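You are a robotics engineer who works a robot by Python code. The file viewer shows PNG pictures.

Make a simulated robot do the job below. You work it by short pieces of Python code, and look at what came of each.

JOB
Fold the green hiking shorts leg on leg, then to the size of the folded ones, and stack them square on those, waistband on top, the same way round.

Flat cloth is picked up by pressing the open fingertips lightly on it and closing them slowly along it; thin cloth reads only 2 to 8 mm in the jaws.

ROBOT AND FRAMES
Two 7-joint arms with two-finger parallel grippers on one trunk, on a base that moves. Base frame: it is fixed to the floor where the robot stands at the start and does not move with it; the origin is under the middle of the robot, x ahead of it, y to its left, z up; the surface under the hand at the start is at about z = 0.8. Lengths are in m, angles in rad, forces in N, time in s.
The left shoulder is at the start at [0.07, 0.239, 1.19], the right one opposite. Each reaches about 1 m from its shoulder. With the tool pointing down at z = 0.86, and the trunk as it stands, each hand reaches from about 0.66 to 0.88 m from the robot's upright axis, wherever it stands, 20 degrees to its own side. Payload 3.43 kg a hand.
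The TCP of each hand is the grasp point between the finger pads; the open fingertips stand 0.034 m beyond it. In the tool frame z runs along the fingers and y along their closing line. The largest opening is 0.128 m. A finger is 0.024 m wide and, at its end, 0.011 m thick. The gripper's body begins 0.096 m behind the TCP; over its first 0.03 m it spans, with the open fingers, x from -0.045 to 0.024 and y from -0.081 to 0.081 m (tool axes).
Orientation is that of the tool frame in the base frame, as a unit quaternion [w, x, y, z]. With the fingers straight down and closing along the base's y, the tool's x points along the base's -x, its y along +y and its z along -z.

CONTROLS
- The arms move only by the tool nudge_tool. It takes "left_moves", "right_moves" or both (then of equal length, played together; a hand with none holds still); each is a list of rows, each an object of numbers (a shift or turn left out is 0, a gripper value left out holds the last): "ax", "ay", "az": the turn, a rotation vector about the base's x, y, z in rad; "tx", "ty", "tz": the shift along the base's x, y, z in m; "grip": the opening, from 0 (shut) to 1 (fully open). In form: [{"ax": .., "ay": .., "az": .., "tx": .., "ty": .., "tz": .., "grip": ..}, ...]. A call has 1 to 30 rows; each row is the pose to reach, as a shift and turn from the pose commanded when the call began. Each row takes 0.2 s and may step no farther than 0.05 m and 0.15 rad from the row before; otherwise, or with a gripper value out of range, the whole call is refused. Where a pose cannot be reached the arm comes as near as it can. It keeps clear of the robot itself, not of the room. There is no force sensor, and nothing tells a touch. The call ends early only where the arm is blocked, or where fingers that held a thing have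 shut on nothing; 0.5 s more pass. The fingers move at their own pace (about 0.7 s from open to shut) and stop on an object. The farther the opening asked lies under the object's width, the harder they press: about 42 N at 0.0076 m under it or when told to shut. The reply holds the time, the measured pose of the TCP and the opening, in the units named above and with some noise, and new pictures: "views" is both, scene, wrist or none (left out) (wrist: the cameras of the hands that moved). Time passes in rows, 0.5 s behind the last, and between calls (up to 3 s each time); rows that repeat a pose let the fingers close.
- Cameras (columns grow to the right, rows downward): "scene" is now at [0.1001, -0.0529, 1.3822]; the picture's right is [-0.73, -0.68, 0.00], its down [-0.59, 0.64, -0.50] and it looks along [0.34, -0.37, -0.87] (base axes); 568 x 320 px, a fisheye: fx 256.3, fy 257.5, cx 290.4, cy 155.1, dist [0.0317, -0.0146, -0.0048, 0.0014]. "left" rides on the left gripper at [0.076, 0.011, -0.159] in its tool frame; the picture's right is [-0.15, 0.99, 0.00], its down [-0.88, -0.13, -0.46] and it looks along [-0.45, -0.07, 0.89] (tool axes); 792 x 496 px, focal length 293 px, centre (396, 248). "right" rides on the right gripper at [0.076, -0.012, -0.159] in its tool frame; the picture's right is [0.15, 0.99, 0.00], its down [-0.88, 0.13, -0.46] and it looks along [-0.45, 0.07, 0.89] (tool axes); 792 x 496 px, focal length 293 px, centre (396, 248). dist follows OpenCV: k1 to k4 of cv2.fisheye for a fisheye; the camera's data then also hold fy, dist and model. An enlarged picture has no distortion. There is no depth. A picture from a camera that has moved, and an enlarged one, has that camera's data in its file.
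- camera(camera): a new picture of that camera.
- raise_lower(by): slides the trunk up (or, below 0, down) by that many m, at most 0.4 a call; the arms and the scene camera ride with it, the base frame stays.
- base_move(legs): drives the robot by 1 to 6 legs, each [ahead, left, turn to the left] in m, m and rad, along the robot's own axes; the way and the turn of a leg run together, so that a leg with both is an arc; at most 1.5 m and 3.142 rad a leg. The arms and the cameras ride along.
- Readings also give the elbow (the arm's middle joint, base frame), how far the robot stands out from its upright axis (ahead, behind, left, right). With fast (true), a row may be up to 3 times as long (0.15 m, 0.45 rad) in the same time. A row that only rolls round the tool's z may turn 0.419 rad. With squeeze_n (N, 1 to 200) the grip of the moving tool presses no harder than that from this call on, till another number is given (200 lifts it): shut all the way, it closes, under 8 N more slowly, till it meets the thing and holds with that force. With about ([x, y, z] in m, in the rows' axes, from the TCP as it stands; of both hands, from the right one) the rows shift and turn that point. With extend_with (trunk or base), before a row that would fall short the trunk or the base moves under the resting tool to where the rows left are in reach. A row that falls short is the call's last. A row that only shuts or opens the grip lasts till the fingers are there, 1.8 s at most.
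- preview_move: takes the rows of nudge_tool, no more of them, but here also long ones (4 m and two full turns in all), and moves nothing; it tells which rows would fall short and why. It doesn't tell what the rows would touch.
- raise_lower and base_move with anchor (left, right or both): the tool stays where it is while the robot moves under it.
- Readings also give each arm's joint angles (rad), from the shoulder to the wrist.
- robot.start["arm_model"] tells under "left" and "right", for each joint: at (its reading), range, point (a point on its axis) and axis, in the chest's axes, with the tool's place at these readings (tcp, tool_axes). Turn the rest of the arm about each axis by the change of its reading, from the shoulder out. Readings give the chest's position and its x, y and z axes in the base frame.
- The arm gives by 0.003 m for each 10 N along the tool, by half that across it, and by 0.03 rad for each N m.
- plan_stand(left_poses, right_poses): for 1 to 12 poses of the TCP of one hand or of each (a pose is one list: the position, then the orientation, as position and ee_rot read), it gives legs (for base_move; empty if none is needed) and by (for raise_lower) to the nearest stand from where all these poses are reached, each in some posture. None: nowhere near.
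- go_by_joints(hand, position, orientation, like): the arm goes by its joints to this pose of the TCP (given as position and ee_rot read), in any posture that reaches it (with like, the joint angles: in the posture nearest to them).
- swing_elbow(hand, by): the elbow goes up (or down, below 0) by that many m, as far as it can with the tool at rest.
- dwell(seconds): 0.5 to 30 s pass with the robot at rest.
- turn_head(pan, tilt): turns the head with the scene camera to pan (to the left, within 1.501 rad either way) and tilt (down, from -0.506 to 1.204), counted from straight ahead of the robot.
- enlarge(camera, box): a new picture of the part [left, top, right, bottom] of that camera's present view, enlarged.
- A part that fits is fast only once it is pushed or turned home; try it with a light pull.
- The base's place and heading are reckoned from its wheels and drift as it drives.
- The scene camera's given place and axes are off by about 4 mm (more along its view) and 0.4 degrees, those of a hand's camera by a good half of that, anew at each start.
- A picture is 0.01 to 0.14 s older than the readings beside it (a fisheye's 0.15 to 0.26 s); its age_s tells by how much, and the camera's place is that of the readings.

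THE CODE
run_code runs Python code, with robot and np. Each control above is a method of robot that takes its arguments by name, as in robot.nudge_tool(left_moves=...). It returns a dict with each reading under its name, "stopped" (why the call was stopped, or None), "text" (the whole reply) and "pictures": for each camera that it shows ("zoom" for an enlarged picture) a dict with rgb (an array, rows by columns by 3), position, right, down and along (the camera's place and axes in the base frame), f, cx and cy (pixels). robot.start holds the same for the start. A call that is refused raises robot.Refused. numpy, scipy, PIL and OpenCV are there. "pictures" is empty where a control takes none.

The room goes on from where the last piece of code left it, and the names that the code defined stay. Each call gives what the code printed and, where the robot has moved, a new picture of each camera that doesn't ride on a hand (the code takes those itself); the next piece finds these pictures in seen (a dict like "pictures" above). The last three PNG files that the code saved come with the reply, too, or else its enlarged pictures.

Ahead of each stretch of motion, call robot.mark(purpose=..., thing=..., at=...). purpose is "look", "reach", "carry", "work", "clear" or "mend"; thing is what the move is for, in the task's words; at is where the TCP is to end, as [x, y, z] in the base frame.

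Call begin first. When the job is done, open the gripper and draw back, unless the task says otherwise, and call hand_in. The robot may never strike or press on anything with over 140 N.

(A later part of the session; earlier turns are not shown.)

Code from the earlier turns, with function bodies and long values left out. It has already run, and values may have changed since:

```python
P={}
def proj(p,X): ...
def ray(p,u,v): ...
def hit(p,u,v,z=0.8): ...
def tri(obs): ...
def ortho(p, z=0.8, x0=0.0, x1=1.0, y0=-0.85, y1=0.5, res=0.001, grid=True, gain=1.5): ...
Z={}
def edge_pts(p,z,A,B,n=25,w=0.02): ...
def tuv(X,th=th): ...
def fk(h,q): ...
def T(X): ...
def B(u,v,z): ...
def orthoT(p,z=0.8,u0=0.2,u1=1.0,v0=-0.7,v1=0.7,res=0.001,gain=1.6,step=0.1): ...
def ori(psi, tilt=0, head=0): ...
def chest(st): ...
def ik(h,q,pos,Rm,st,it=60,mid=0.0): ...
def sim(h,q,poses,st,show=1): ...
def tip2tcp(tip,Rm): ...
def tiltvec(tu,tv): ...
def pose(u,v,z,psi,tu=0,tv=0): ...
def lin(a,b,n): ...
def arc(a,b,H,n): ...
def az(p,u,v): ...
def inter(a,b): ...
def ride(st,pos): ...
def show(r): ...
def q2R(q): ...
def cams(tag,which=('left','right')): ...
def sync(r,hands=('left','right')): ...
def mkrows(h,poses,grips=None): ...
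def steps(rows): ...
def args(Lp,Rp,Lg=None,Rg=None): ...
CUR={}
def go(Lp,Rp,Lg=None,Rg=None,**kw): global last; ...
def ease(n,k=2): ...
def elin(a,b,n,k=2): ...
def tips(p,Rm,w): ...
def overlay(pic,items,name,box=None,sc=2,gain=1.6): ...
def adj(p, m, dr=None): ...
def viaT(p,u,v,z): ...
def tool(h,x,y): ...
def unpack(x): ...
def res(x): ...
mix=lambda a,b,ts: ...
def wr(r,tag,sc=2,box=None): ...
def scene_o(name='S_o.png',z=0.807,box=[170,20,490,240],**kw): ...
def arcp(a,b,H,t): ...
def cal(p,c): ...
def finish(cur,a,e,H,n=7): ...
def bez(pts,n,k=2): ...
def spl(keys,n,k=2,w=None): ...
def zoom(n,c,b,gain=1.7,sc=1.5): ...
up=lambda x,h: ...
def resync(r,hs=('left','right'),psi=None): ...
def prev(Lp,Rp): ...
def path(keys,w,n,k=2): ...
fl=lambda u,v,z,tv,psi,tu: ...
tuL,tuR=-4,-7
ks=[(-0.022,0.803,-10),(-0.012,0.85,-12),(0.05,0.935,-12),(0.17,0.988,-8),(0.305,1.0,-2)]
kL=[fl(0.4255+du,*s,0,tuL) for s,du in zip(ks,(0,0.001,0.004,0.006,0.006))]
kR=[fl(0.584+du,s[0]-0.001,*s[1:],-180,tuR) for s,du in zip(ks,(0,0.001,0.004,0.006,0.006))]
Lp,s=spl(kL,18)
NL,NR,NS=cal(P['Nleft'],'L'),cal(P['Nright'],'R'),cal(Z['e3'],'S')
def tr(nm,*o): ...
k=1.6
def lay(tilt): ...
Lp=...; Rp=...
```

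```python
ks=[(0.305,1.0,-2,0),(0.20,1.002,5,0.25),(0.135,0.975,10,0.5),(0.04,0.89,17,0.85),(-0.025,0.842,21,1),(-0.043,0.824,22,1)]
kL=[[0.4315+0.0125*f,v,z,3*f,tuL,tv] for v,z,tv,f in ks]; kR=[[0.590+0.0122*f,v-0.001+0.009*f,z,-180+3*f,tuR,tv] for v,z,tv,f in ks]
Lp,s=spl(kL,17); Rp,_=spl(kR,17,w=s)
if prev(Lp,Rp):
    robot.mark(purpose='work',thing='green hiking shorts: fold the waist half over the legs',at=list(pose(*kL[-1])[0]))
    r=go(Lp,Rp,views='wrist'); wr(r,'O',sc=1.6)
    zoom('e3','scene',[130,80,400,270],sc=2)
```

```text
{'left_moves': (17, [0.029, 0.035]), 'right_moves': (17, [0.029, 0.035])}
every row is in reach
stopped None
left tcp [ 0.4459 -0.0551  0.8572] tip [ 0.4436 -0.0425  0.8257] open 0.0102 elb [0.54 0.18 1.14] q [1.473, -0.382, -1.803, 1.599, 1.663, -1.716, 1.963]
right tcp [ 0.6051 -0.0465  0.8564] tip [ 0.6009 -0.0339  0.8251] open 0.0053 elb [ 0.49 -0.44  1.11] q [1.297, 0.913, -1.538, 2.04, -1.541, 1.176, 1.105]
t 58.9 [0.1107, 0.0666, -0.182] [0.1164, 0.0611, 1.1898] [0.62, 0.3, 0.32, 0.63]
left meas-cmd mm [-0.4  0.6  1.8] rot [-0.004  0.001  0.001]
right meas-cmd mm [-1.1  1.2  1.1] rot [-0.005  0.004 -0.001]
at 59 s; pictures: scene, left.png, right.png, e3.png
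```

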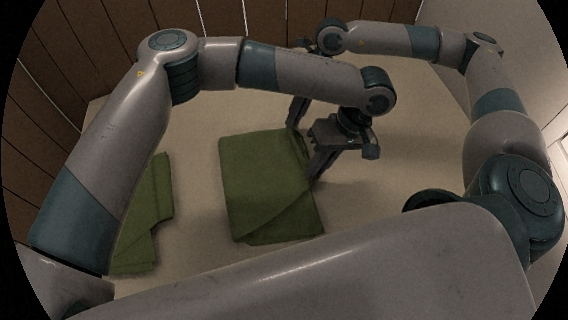

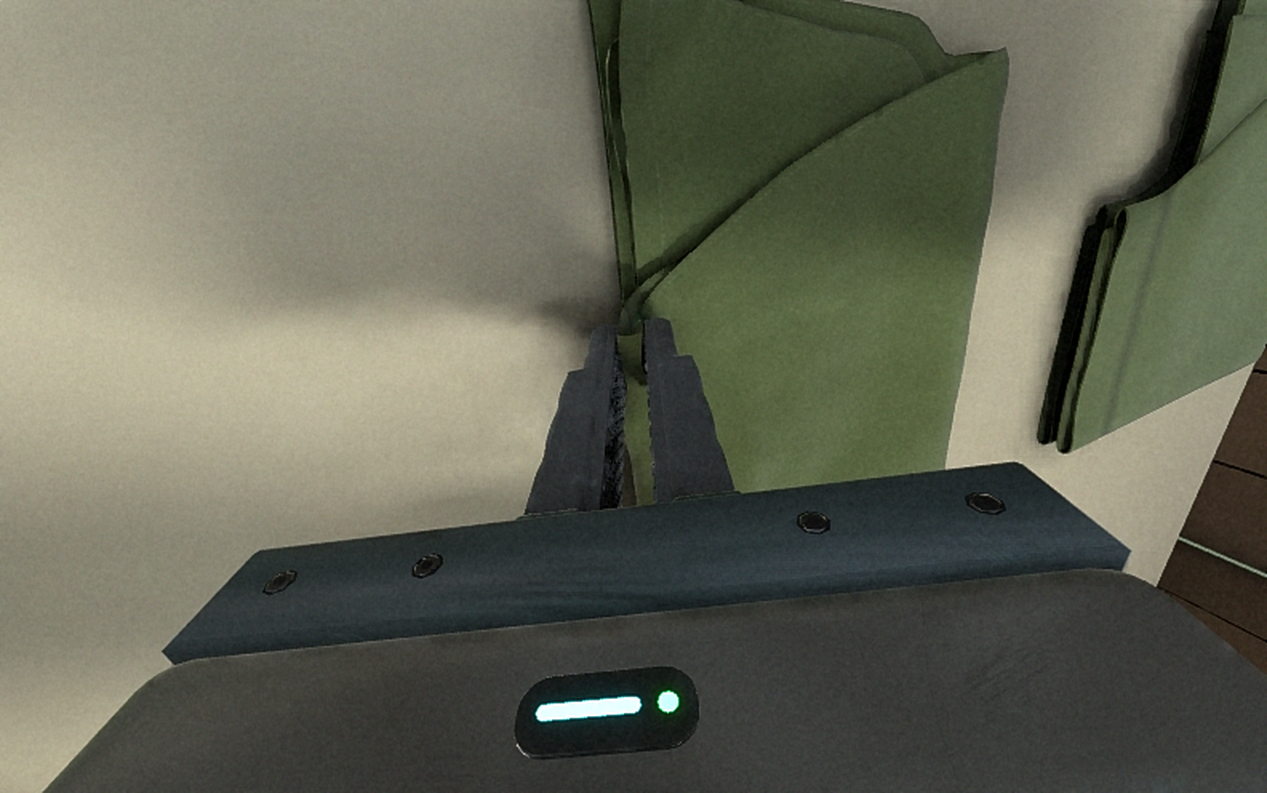

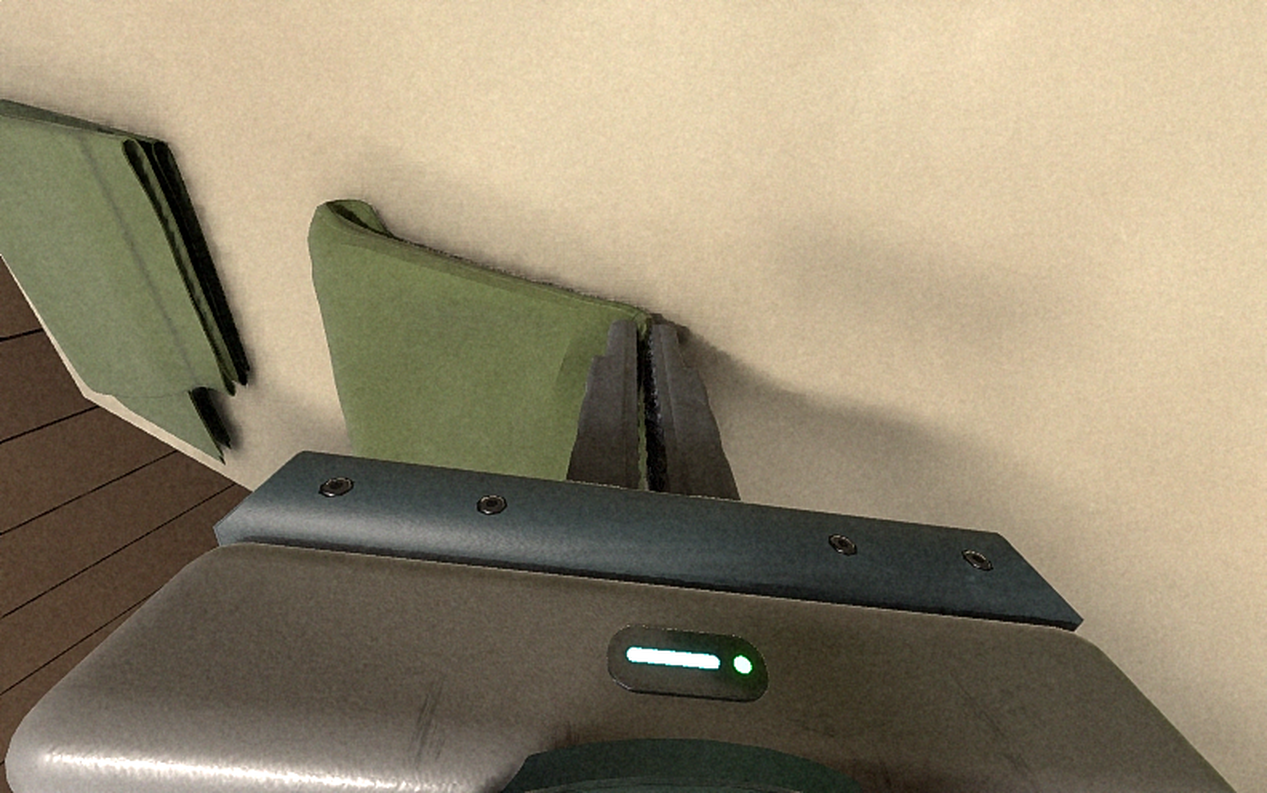

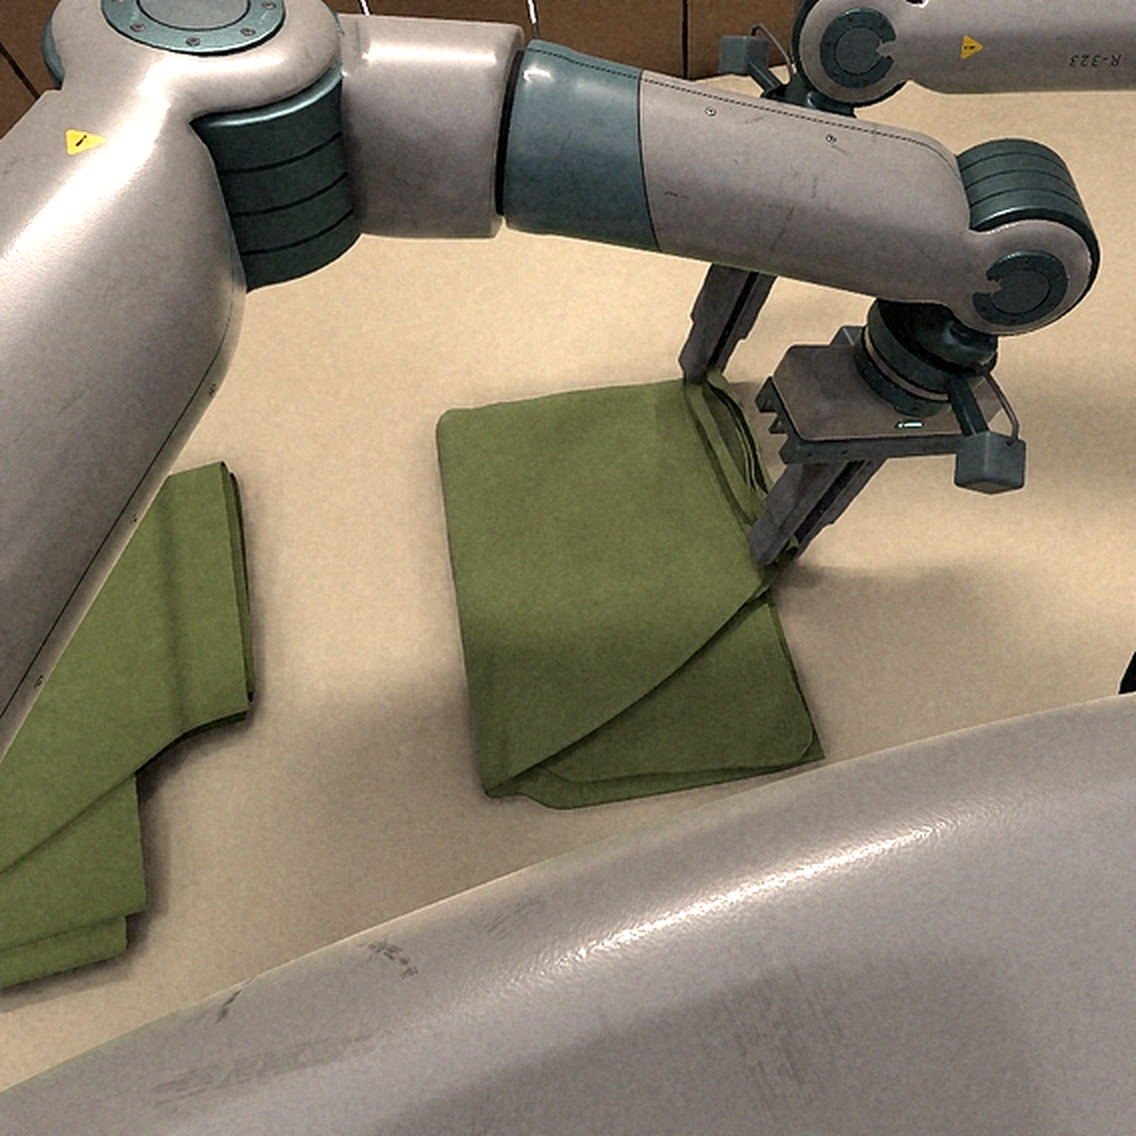

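```python
OL,OR,OS=cal(P['Oleft'],'L'),cal(P['Oright'],'R'),cal(Z['e3'],'S')
tr('fold near',(OL,1005/k,49/k),(OS,487/2,795/2))
tr('fold far',(OR,318/k,208/k),(OS,440/2,412/2))
orthoT(OS,z=0.818,u0=0.27,u1=0.7,v0=-0.15,v1=0.45,res=0.0005,step=0.05).save('S_o.png')
zoom('zs','scene',[275,115,335,195],gain=2.2,sc=1.8);zoom('zr','right',[170,100,330,200],gain=1.8,sc=1.5)
```

```text
fold near [0.3364 0.1717 0.8155] [[-0.7, -2.1], [-0.7, -1.2]]
fold far [0.6131 0.1619 0.8207] [[-2.5, -1.7], [1.0, 0.9]]
at 59 s; pictures: S_o.png, zs.png, zr.png
```

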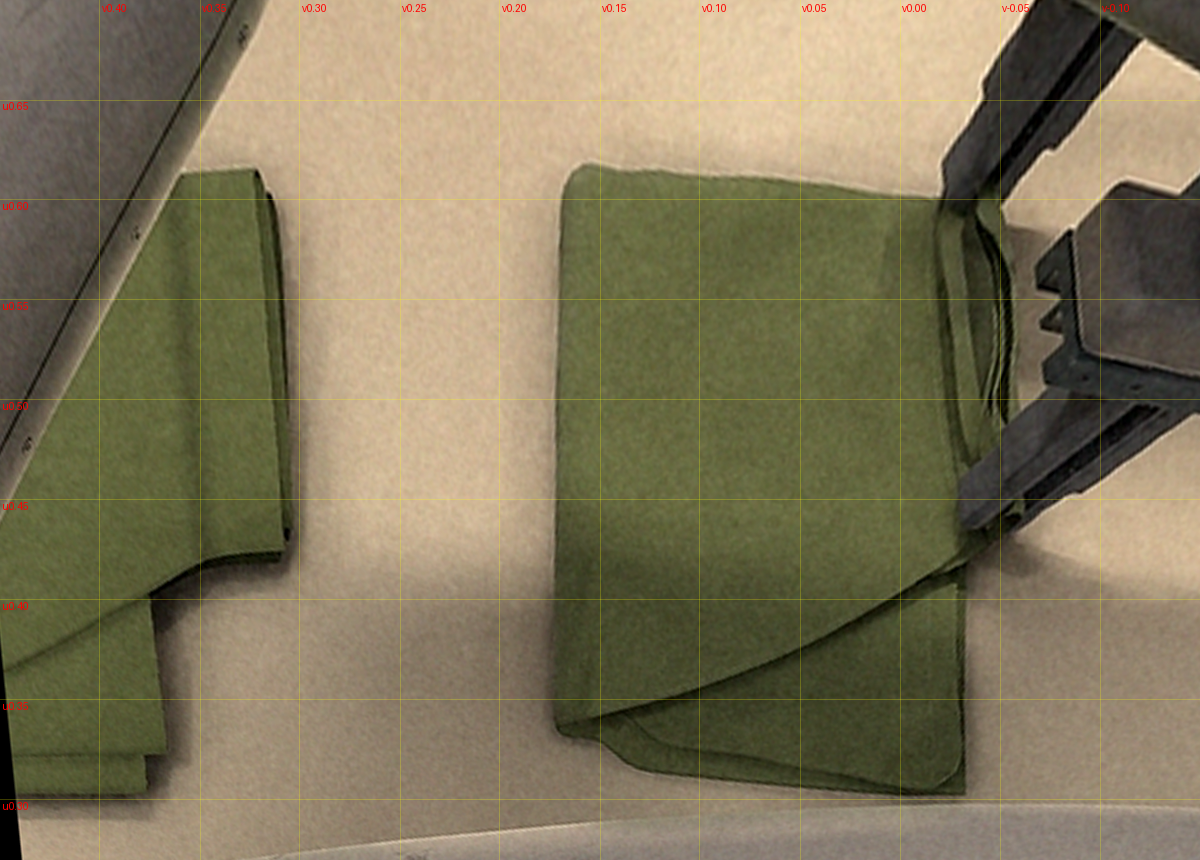

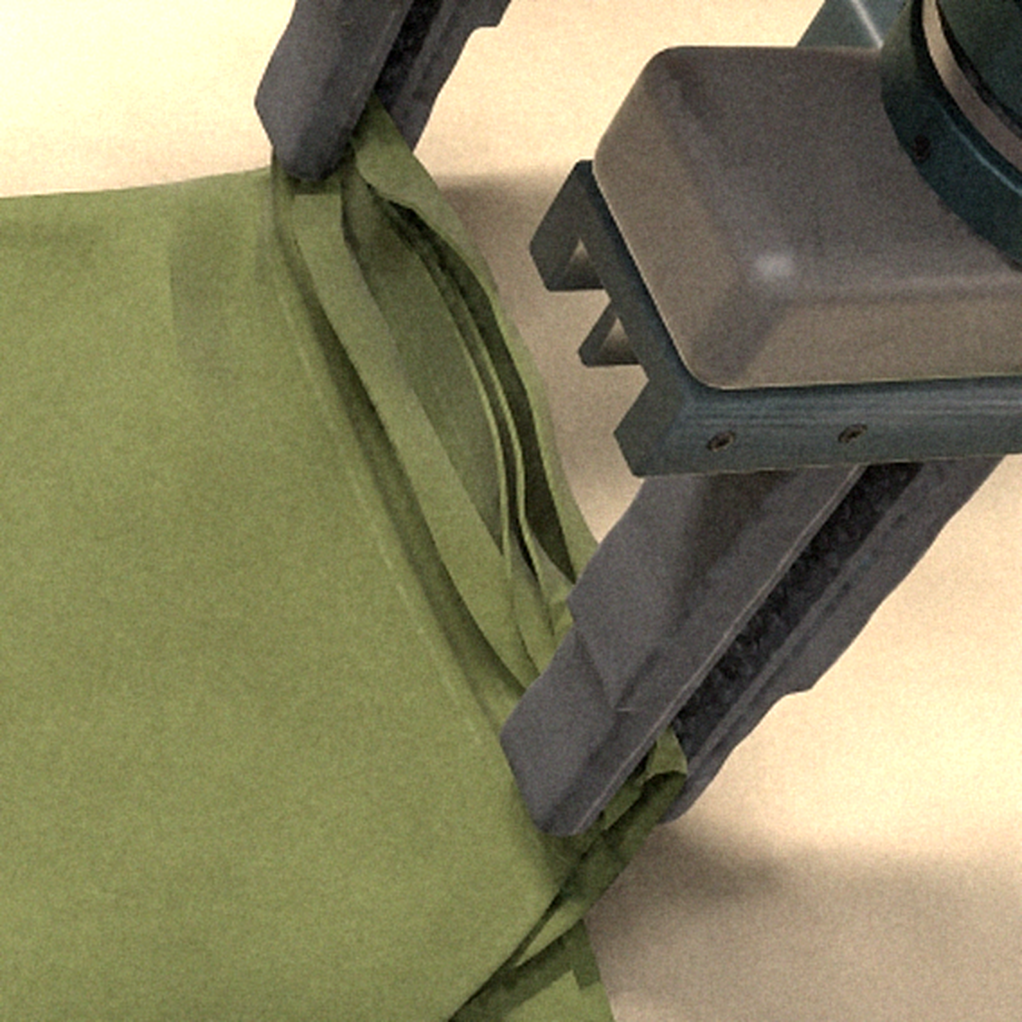

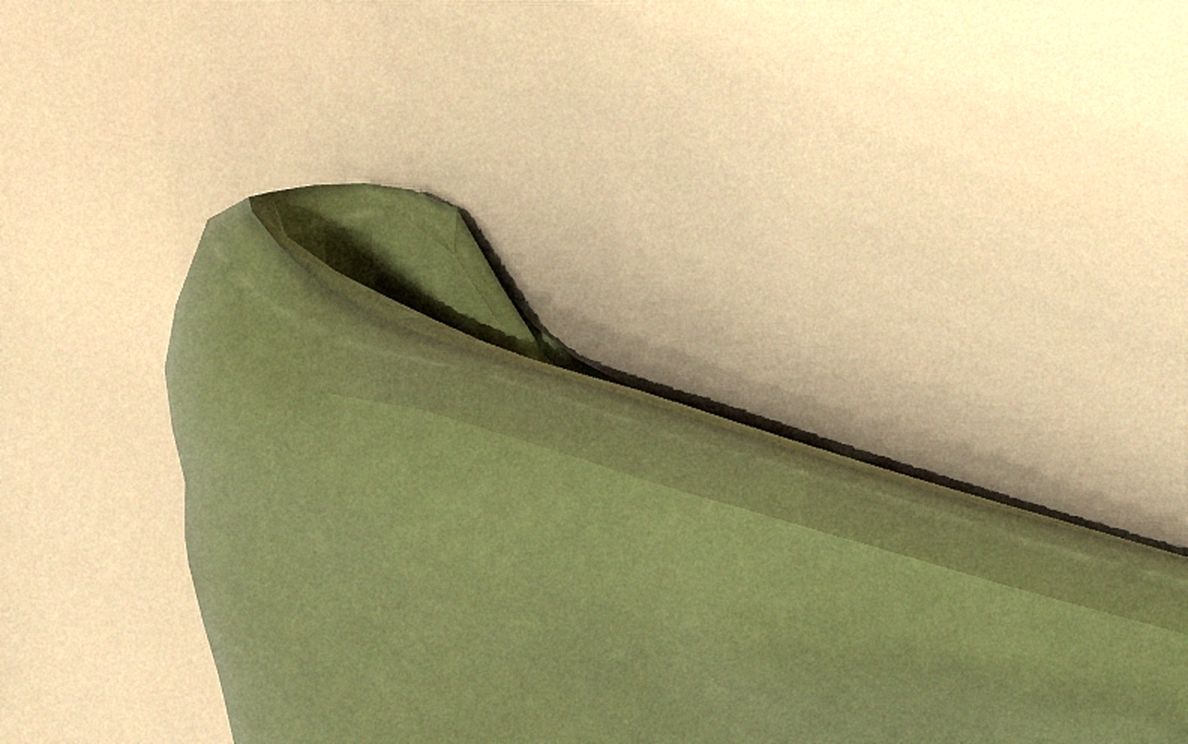

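```python
cL,cR=CUR['left'].copy(),CUR['right'].copy()
sL=cL+[0.017,-0.007,0,1,0,0]; sR=cR+[0.017,-0.004,0,1,0,0]
Lp=[cL+(sL-cL)*0.35+[0,0,0.005,0,0,0],cL+(sL-cL)*0.8+[0,0,0.004,0,0,0],sL+[0,0,-0.002,0,0,0]]
Rp=[cR+(sR-cR)*0.35+[0,0,0.005,0,0,0],cR+(sR-cR)*0.8+[0,0,0.004,0,0,0],sR+[0,0,-0.002,0,0,0]]
rel=[(0,-0.002,0),(-0.001,0.002,0),(-0.005,0.008,-2),(-0.016,0.018,-5),(-0.028,0.033,-10),(-0.032,0.052,-14)]
L2=[sL+[0,dv,dz,0,0,dt] for dv,dz,dt in rel]; R2=[sR+[0,dv,dz,0,0,dt] for dv,dz,dt in rel]
g=[0.018,0.03,0.038,0.04,0.04,0.04]
if prev(Lp+L2,Rp+R2):
    robot.mark(purpose='work',thing='green hiking shorts: square the waist half',at=list(pose(*sL)[0]))
    r=go(Lp,Rp)
    robot.mark(purpose='clear',thing='green hiking shorts',at=list(pose(*L2[-1])[0]))
    r=go(L2,R2,g,g)
    zoom('zl','left',[300,100,540,280],gain=2.2,sc=1.6);zoom('zr','right',[260,100,500,280],gain=1.8,sc=1.6)
    zoom('e3','scene',[190,100,360,260],sc=2)
```

```text
{'left_moves': (9, [0.019, 0.087]), 'right_moves': (9, [0.019, 0.087])}
every row is in reach
stopped None
left tcp [ 0.4624 -0.0621  0.8552] tip [ 0.4602 -0.0493  0.8238] open 0.0102 elb [0.54 0.18 1.14] q [1.473, -0.394, -1.806, 1.532, 1.655, -1.723, 1.923]
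right tcp [ 0.6223 -0.0498  0.8543] tip [ 0.6182 -0.0372  0.823 ] open 0.0053 elb [ 0.49 -0.43  1.11] q [1.295, 0.902, -1.529, 1.988, -1.527, 1.183, 1.04]
t 60.0 [0.1107, 0.0666, -0.182] [0.1164, 0.061, 1.1899] [0.63, 0.3, 0.32, 0.63]
left meas-cmd mm [-0.9  0.6  1.8] rot [ 0.002 -0.001 -0.007]
right meas-cmd mm [-1.   1.9  1. ] rot [-0.004 -0.001  0.001]
stopped None
left tcp [ 0.4631 -0.0857  0.9113] tip [ 0.4607 -0.0809  0.8777] open 0.0384 elb [0.55 0.21 1.17] q [1.518, -0.304, -1.648, 1.672, 1.625, -1.627, 1.965]
right tcp [ 0.6226 -0.0744  0.91  ] tip [ 0.6184 -0.0697  0.8766] open 0.041 elb [ 0.51 -0.41  1.16] q [1.457, 0.852, -1.548, 2.019, -1.51, 1.456, 1.171]
t 67.0 [0.1107, 0.0666, -0.182] [0.1167, 0.0613, 1.1898] [0.63, 0.3, 0.31, 0.61]
left meas-cmd mm [-0.2  1.   1.7] rot [0.003 0.001 0.   ]
right meas-cmd mm [-0.7  1.4  0.6] rot [-0.002  0.001  0.002]
at 67 s; pictures: scene, zl.png, zr.png, e3.png
```

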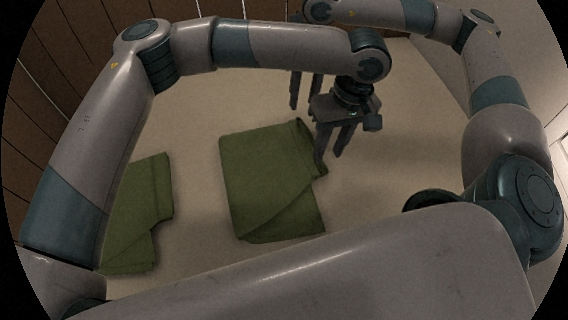

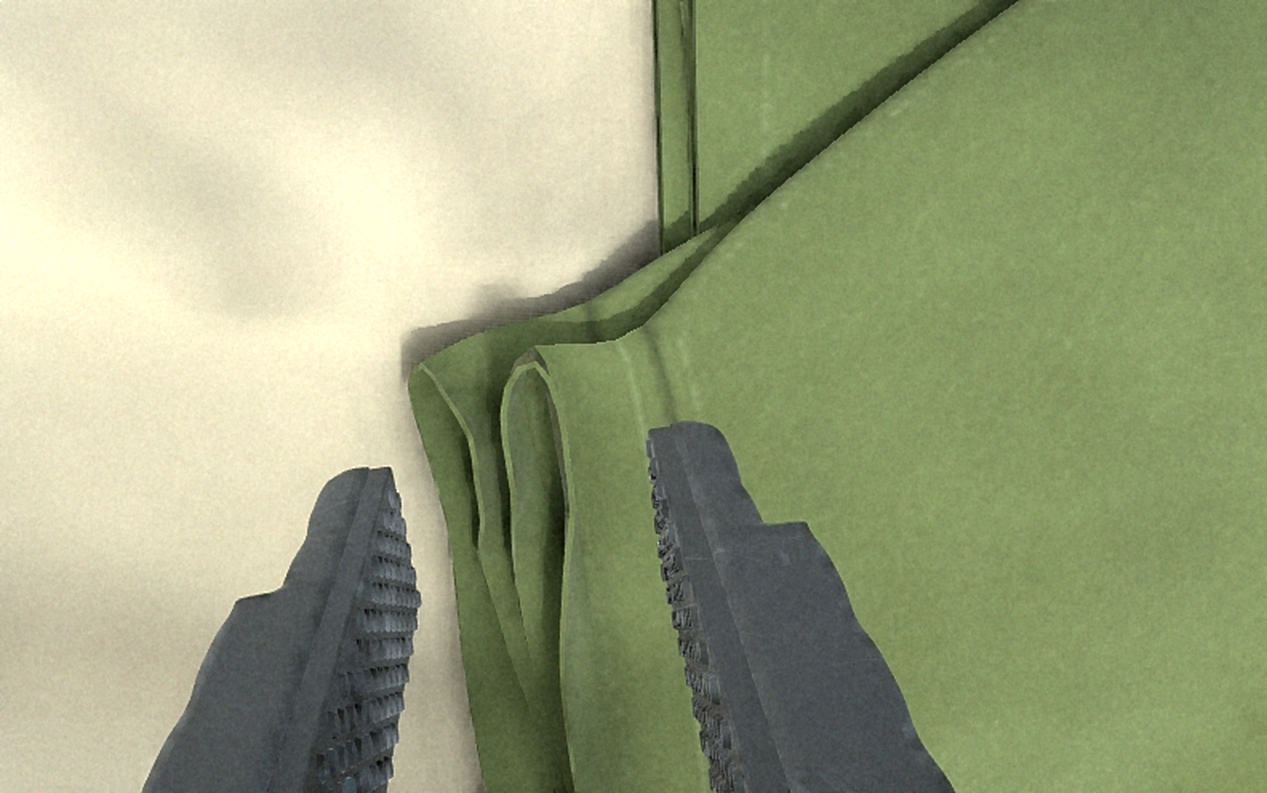

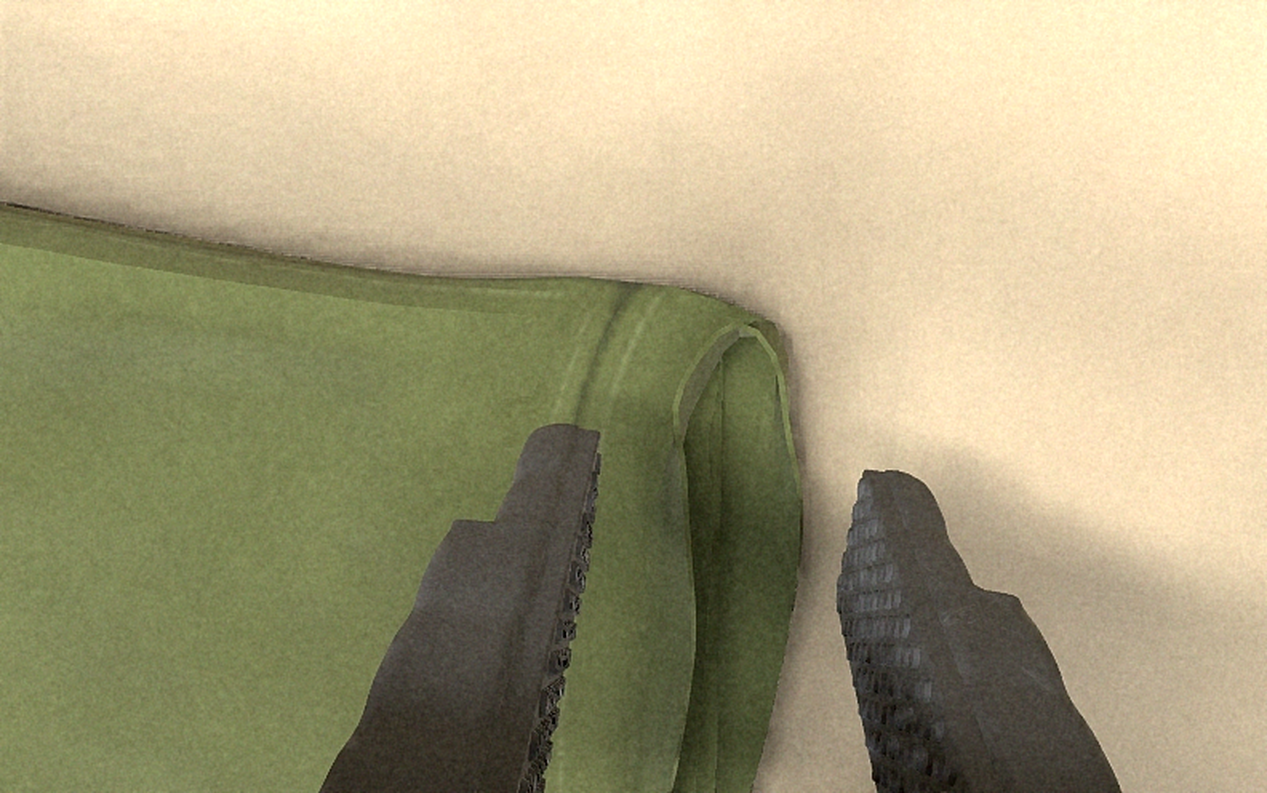

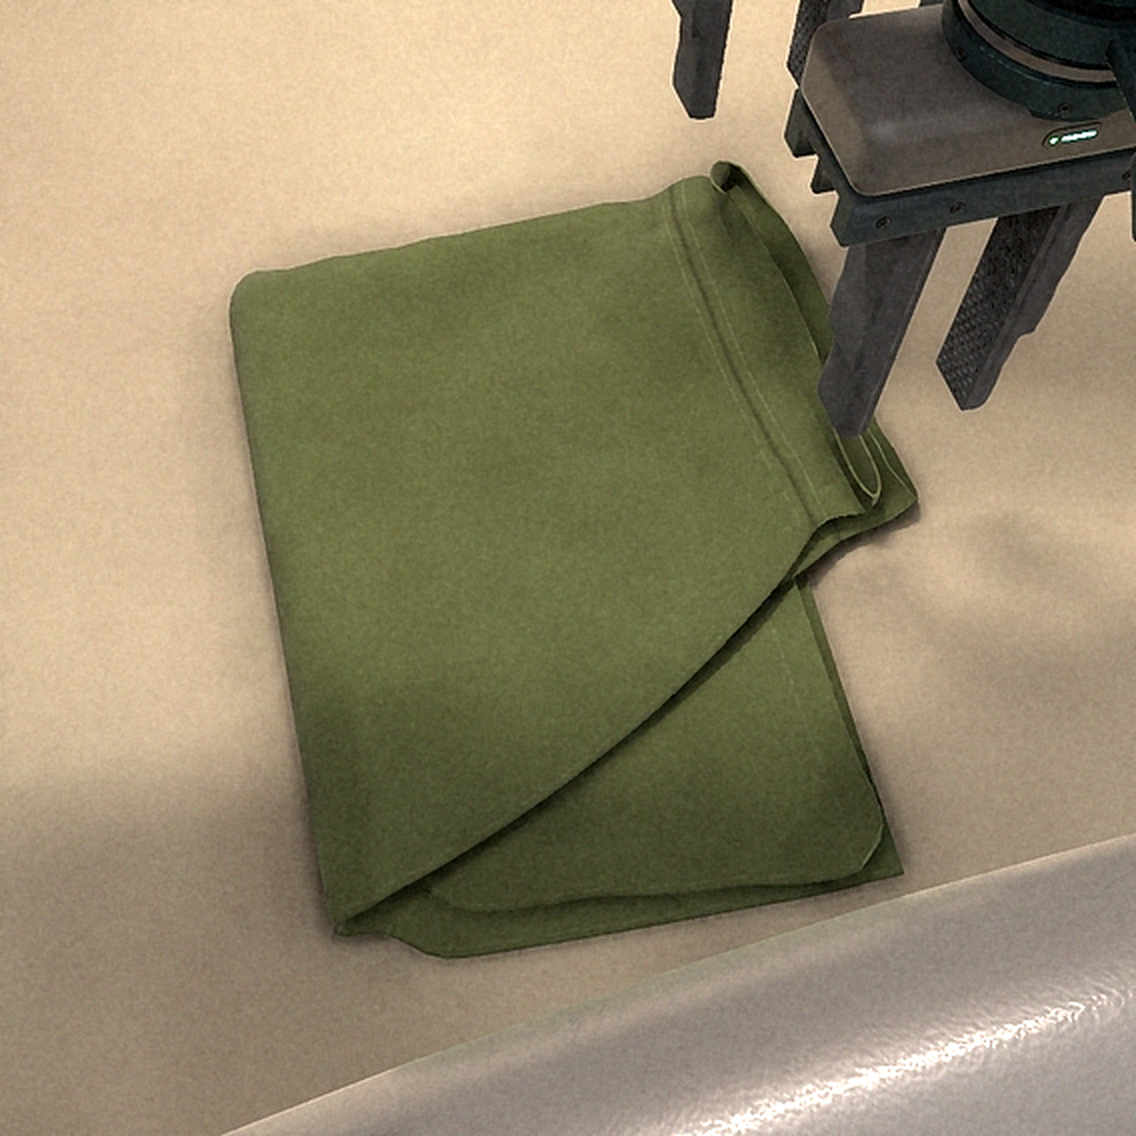

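```python
zl,zr,zs=cal(Z['zl'],'L'),cal(Z['zr'],'R'),cal(Z['e3'],'S')
tr('near seam',(zl,645/k,324/k),(zs,813/2,535/2))
tr('near top corner',(zl,535/k,347/k),(zs,868/2,511/2))
tr('near low corner',(zl,411/k,370/k),(zs,918/2,500/2))
tr('far top',(zr,748/k,324/k),(zs,722/2,163/2))
tr('far seam',(zr,625/k,288/k),(zs,672/2,188/2))
orthoT(zs,z=0.818,u0=0.27,u1=0.7,v0=-0.15,v1=0.25,res=0.0004,step=0.05).save('S_o.png')
```

```text
near seam [ 0.4451 -0.0458  0.8055] [[-1.7, -2.5], [-0.8, -0.9]]
near top corner [ 0.4467 -0.0694  0.8115] [[-1.1, -1.4], [-0.5, -0.5]]
near low corner [ 0.4507 -0.0941  0.8001] [[-1.0, -1.1], [-0.4, -0.4]]
far top [ 0.6297 -0.0615  0.8132] [[-3.5, -2.0], [1.4, 0.0]]
far seam [ 0.6274 -0.0361  0.8058] [[-0.7, -0.3], [0.3, 0.1]]
at 67 s; pictures: S_o.png
```

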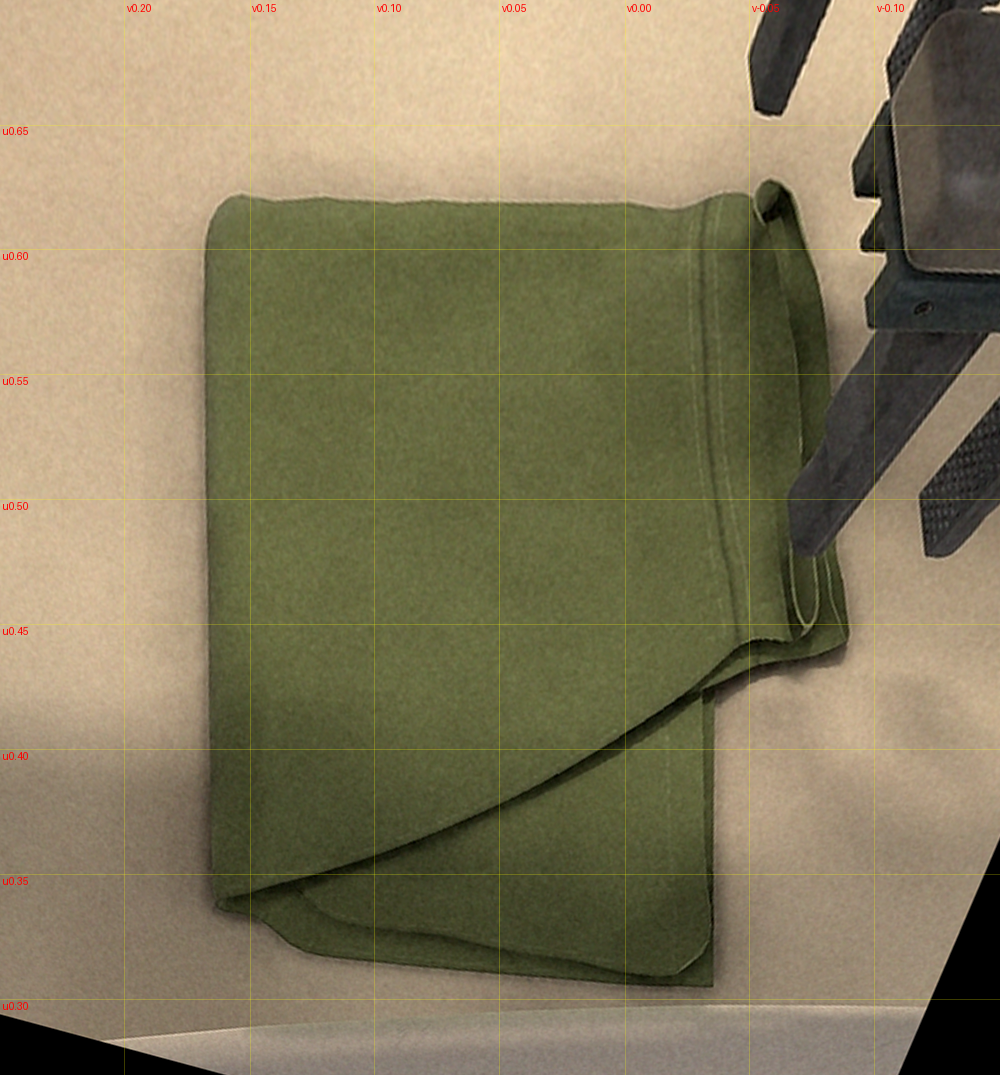

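```python
iL=np.array([0.462,-0.031,0.8065,4,-2,3]); iR=np.array([0.610,-0.020,0.8045,-176,-8,0])
Lp=bez([CUR['left'],up(iL,0.06),up(iL,0.045),iL],6,1); Rp=bez([CUR['right'],up(iR,0.06),up(iR,0.045),iR],6,1)
Lg=[0.028,0.016]+[0.008]*4; Rg=list(Lg)
n=6
for i in range(1,n+2):
    t=min(1,i/n); tg=(i-1)/n
    Lp.append(iL+np.array([0,-0.0215*t,-0.001*t,0,0,0])); Lg.append(0.008+0.043*tg)
    Rp.append(iR+np.array([0,-0.022*t,0,0,0,0])); Rg.append(0.008+0.044*tg)
if prev(Lp,Rp):
    robot.mark(purpose='work',thing='green hiking shorts: smooth the waistband',at=list(pose(*Lp[-1])[0]))
    r=go(Lp,Rp,Lg,Rg)
    zoom('zl','left',[300,100,540,280],gain=2.2,sc=1.4);zoom('zr','right',[260,100,500,280],gain=1.8,sc=1.4)
```

```text
{'left_moves': (13, [0.022, 0.036]), 'right_moves': (13, [0.023, 0.054])}
every row is in reach
stopped None
left tcp [ 0.4628 -0.0526  0.8423] tip [ 0.4616 -0.0507  0.8084] open 0.0503 elb [0.56 0.26 1.12] q [1.417, -0.19, -1.74, 1.813, 1.438, -1.511, 2.004]
right tcp [ 0.6136 -0.0392  0.8407] tip [ 0.6087 -0.0392  0.8071] open 0.0517 elb [ 0.55 -0.36  1.13] q [1.405, 0.693, -1.66, 1.962, -1.627, 1.47, 1.29]
t 69.8 [0.1107, 0.0666, -0.182] [0.1163, 0.0625, 1.187] [0.63, 0.3, 0.31, 0.56]
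left meas-cmd mm [-0.4  1.7  2.9] rot [ 0.002  0.001 -0.003]
right meas-cmd mm [-1.1  2.8  2.5] rot [-0.     0.004 -0.001]
at 70 s; pictures: scene, zl.png, zr.png
```

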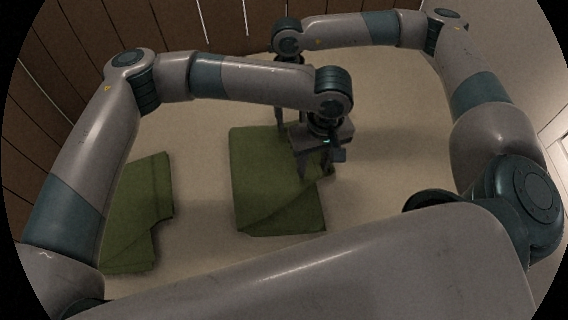

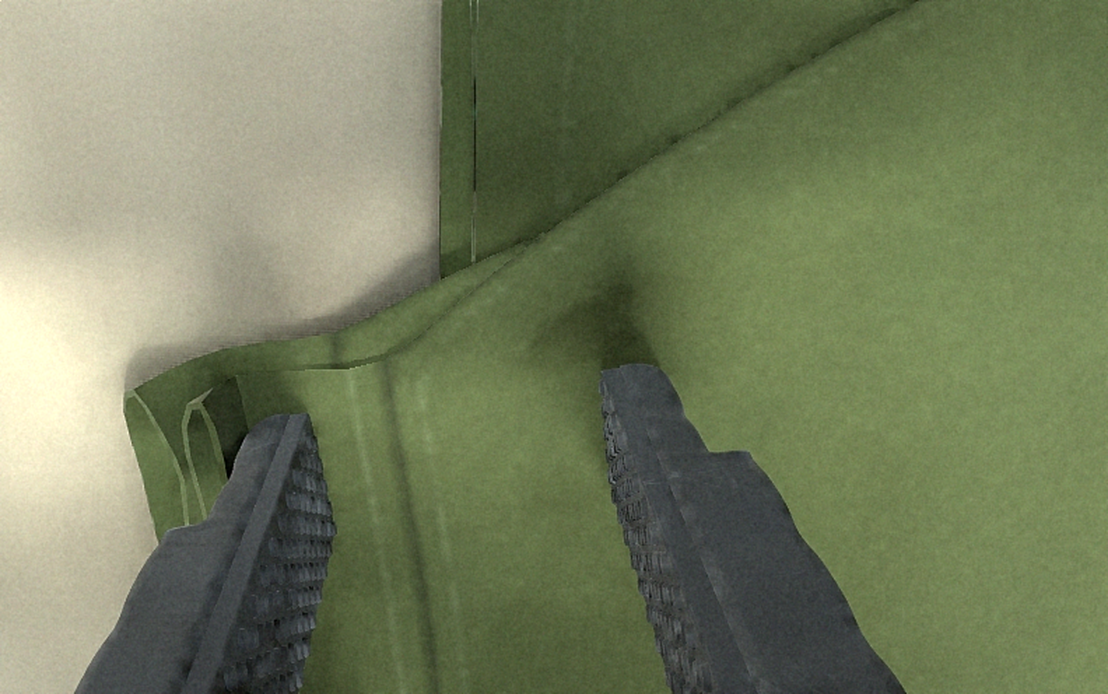

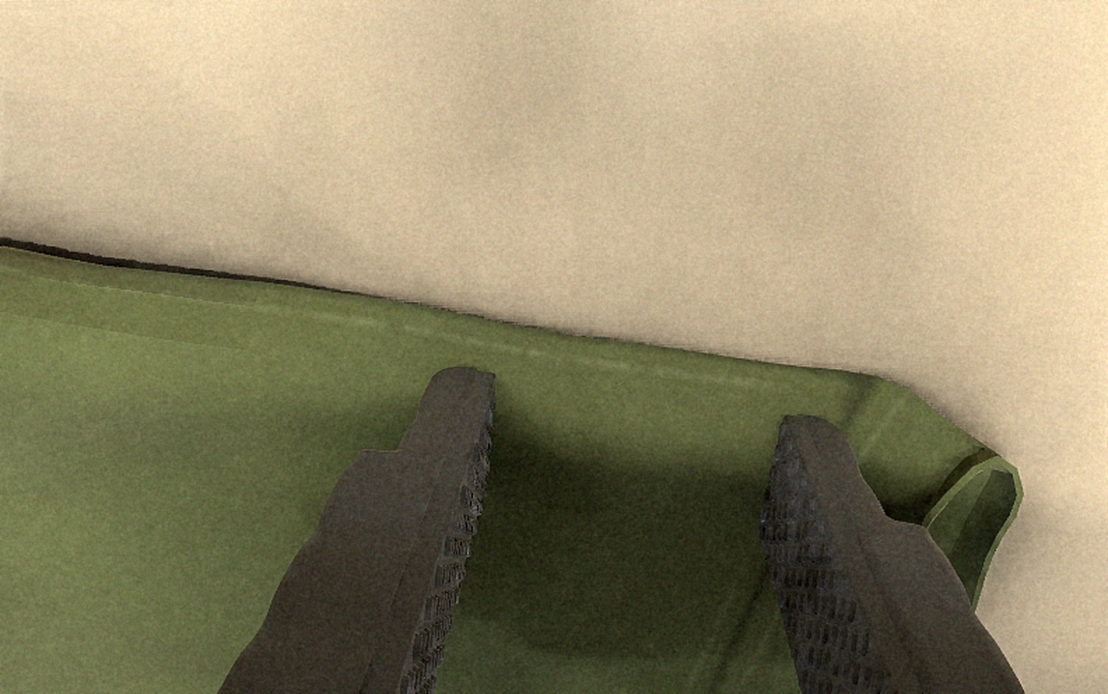

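```python
zoom('e3','scene',[190,100,360,260],sc=2)
orthoT(cal(Z['e3'],'S'),z=0.814,u0=0.27,u1=0.7,v0=-0.15,v1=0.25,res=0.0004,step=0.05).save('S_o.png')
w=cams('Q'); orthoT(cal(w['right'],'R'),z=0.812,u0=0.4,u1=0.75,v0=-0.15,v1=0.25,res=0.0004,step=0.05).save('R_o.png')
```

```text
at 70 s; pictures: e3.png, S_o.png, R_o.png
```

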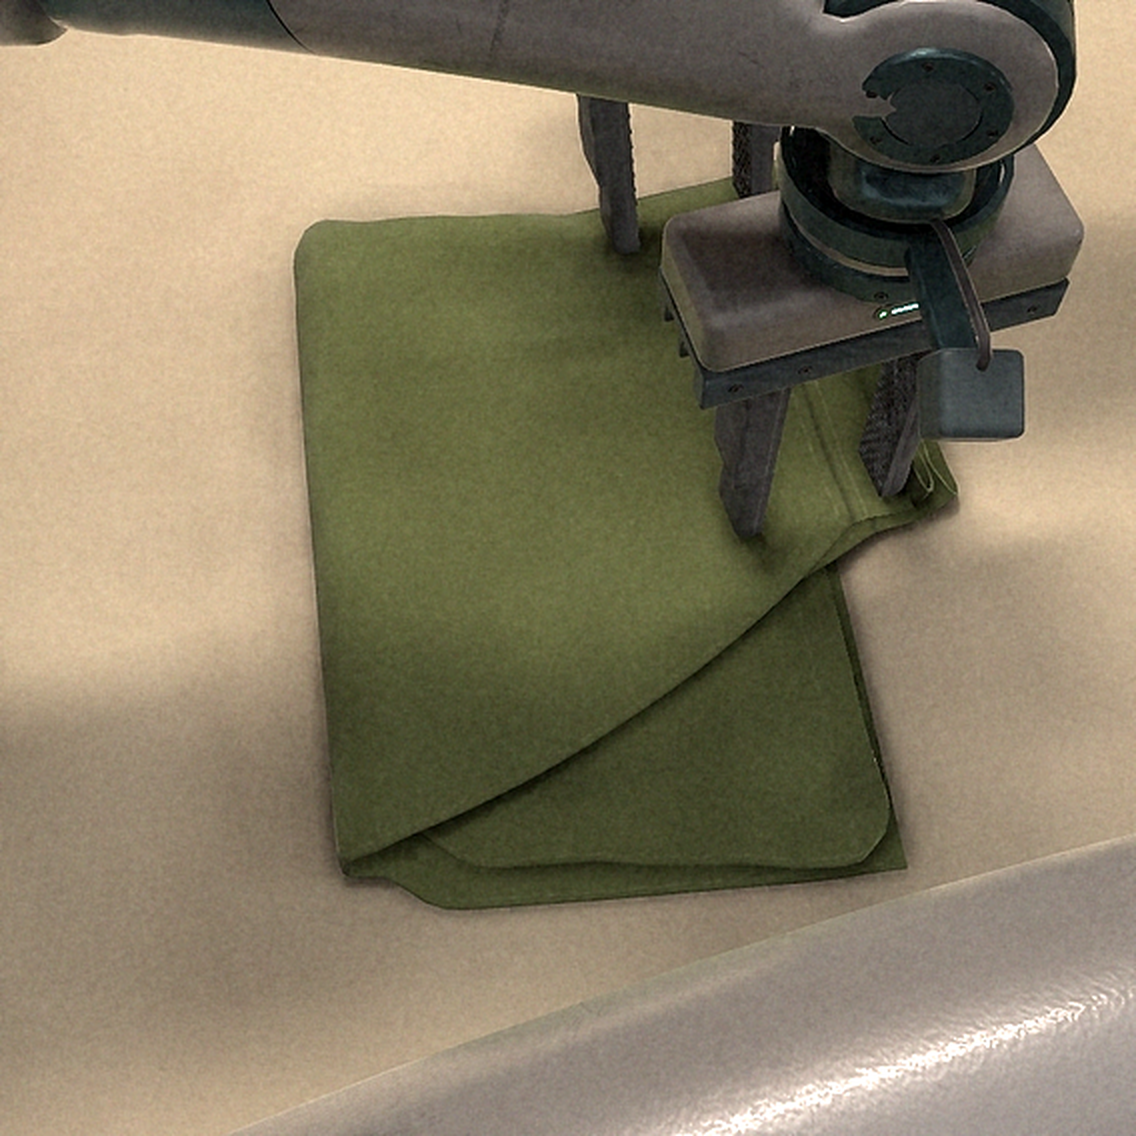

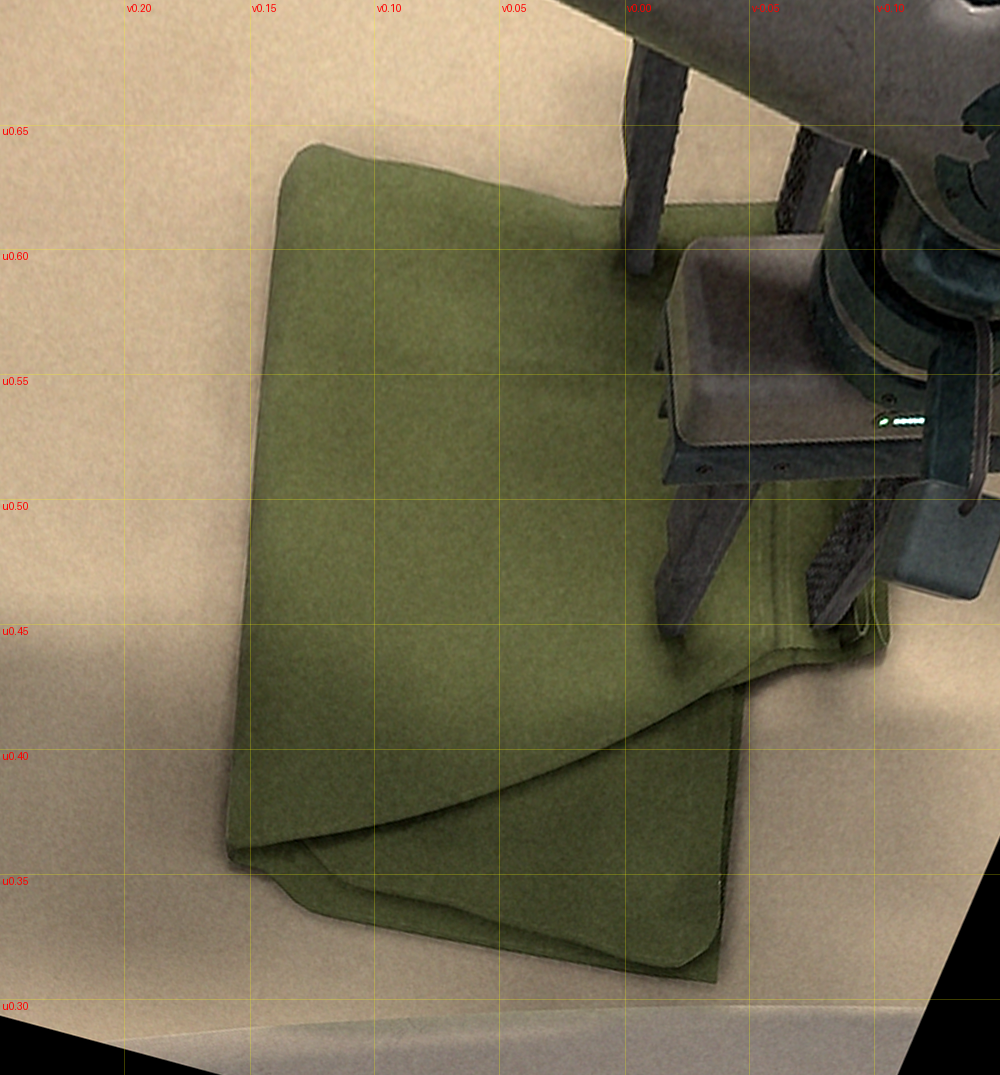

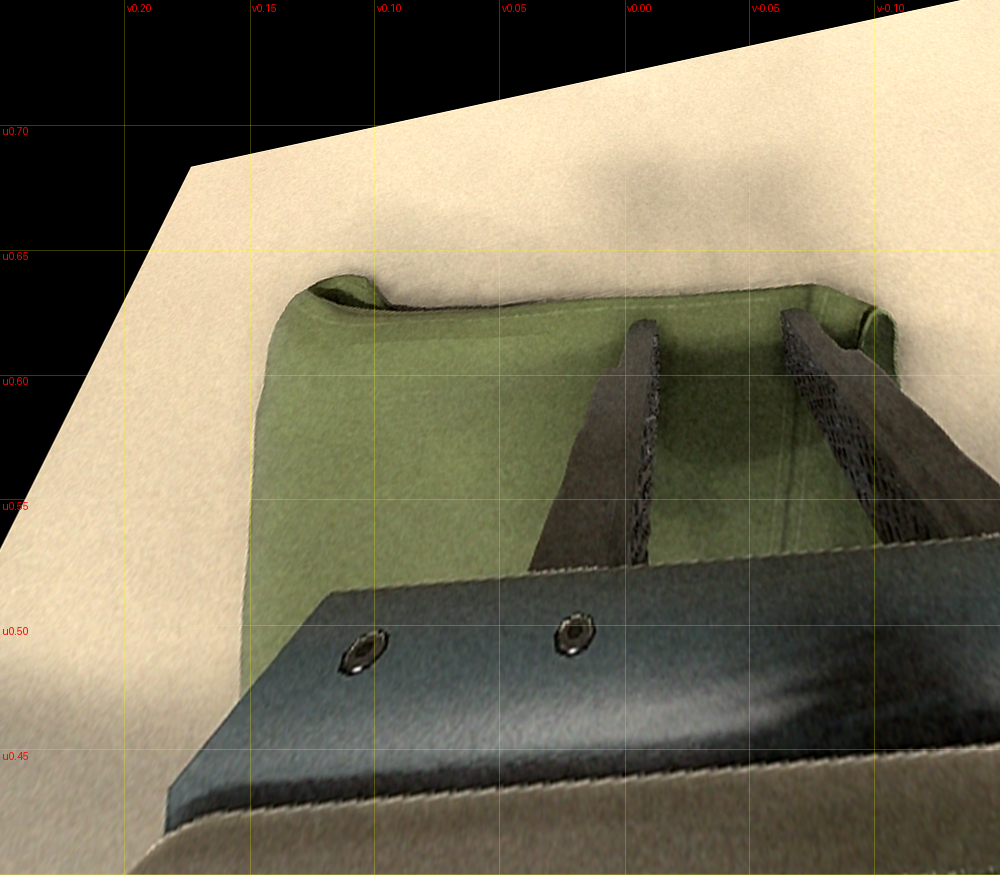

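```python
jL=CUR['left'].copy(); jR=CUR['right'].copy()
jL[2]=0.806; jL[5]=0.3; jR[2]=0.8052; jR[5]=-3
Lp=[jL];Rp=[jR];Lg=[0.051];Rg=[0.052]; n=5
for i in range(1,n+2):
    t=min(1,i/n); tg=(i-1)/n
    Lp.append(jL+np.array([0,-0.007*t,0,0,0,0])); Lg.append(0.051+0.014*tg)
    Rp.append(jR+np.array([0,-0.017*t,0.001*t,0,0,0])); Rg.append(0.052+0.034*tg)
if prev(Lp,Rp):
    robot.mark(purpose='work',thing='green hiking shorts: smooth the waistband',at=list(pose(*Rp[-1])[0]))
    r=go(Lp,Rp,Lg,Rg)
    zoom('zl','left',[280,100,540,280],gain=2.2,sc=1.4);zoom('zr','right',[280,100,540,280],gain=1.8,sc=1.4)
```

```text
{'left_moves': (7, [0.002, 0.047]), 'right_moves': (7, [0.003, 0.052])}
every row is in reach
stopped None
left tcp [ 0.4627 -0.0583  0.8427] tip [ 0.4616 -0.0579  0.8087] open 0.0648 elb [0.56 0.26 1.12] q [1.41, -0.182, -1.74, 1.826, 1.412, -1.478, 2.011]
right tcp [ 0.6139 -0.0547  0.8419] tip [ 0.609  -0.0563  0.8083] open 0.0857 elb [ 0.55 -0.36  1.13] q [1.414, 0.7, -1.677, 1.963, -1.635, 1.504, 1.288]
t 71.7 [0.1107, 0.0666, -0.182] [0.1167, 0.0622, 1.1897] [0.63, 0.3, 0.31, 0.56]
left meas-cmd mm [-0.5  1.4  2.7] rot [ 0.006 -0.005 -0.001]
right meas-cmd mm [-0.9  2.6  2.1] rot [ 0.003  0.004 -0.   ]
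at 72 s; pictures: scene, zl.png, zr.png
```

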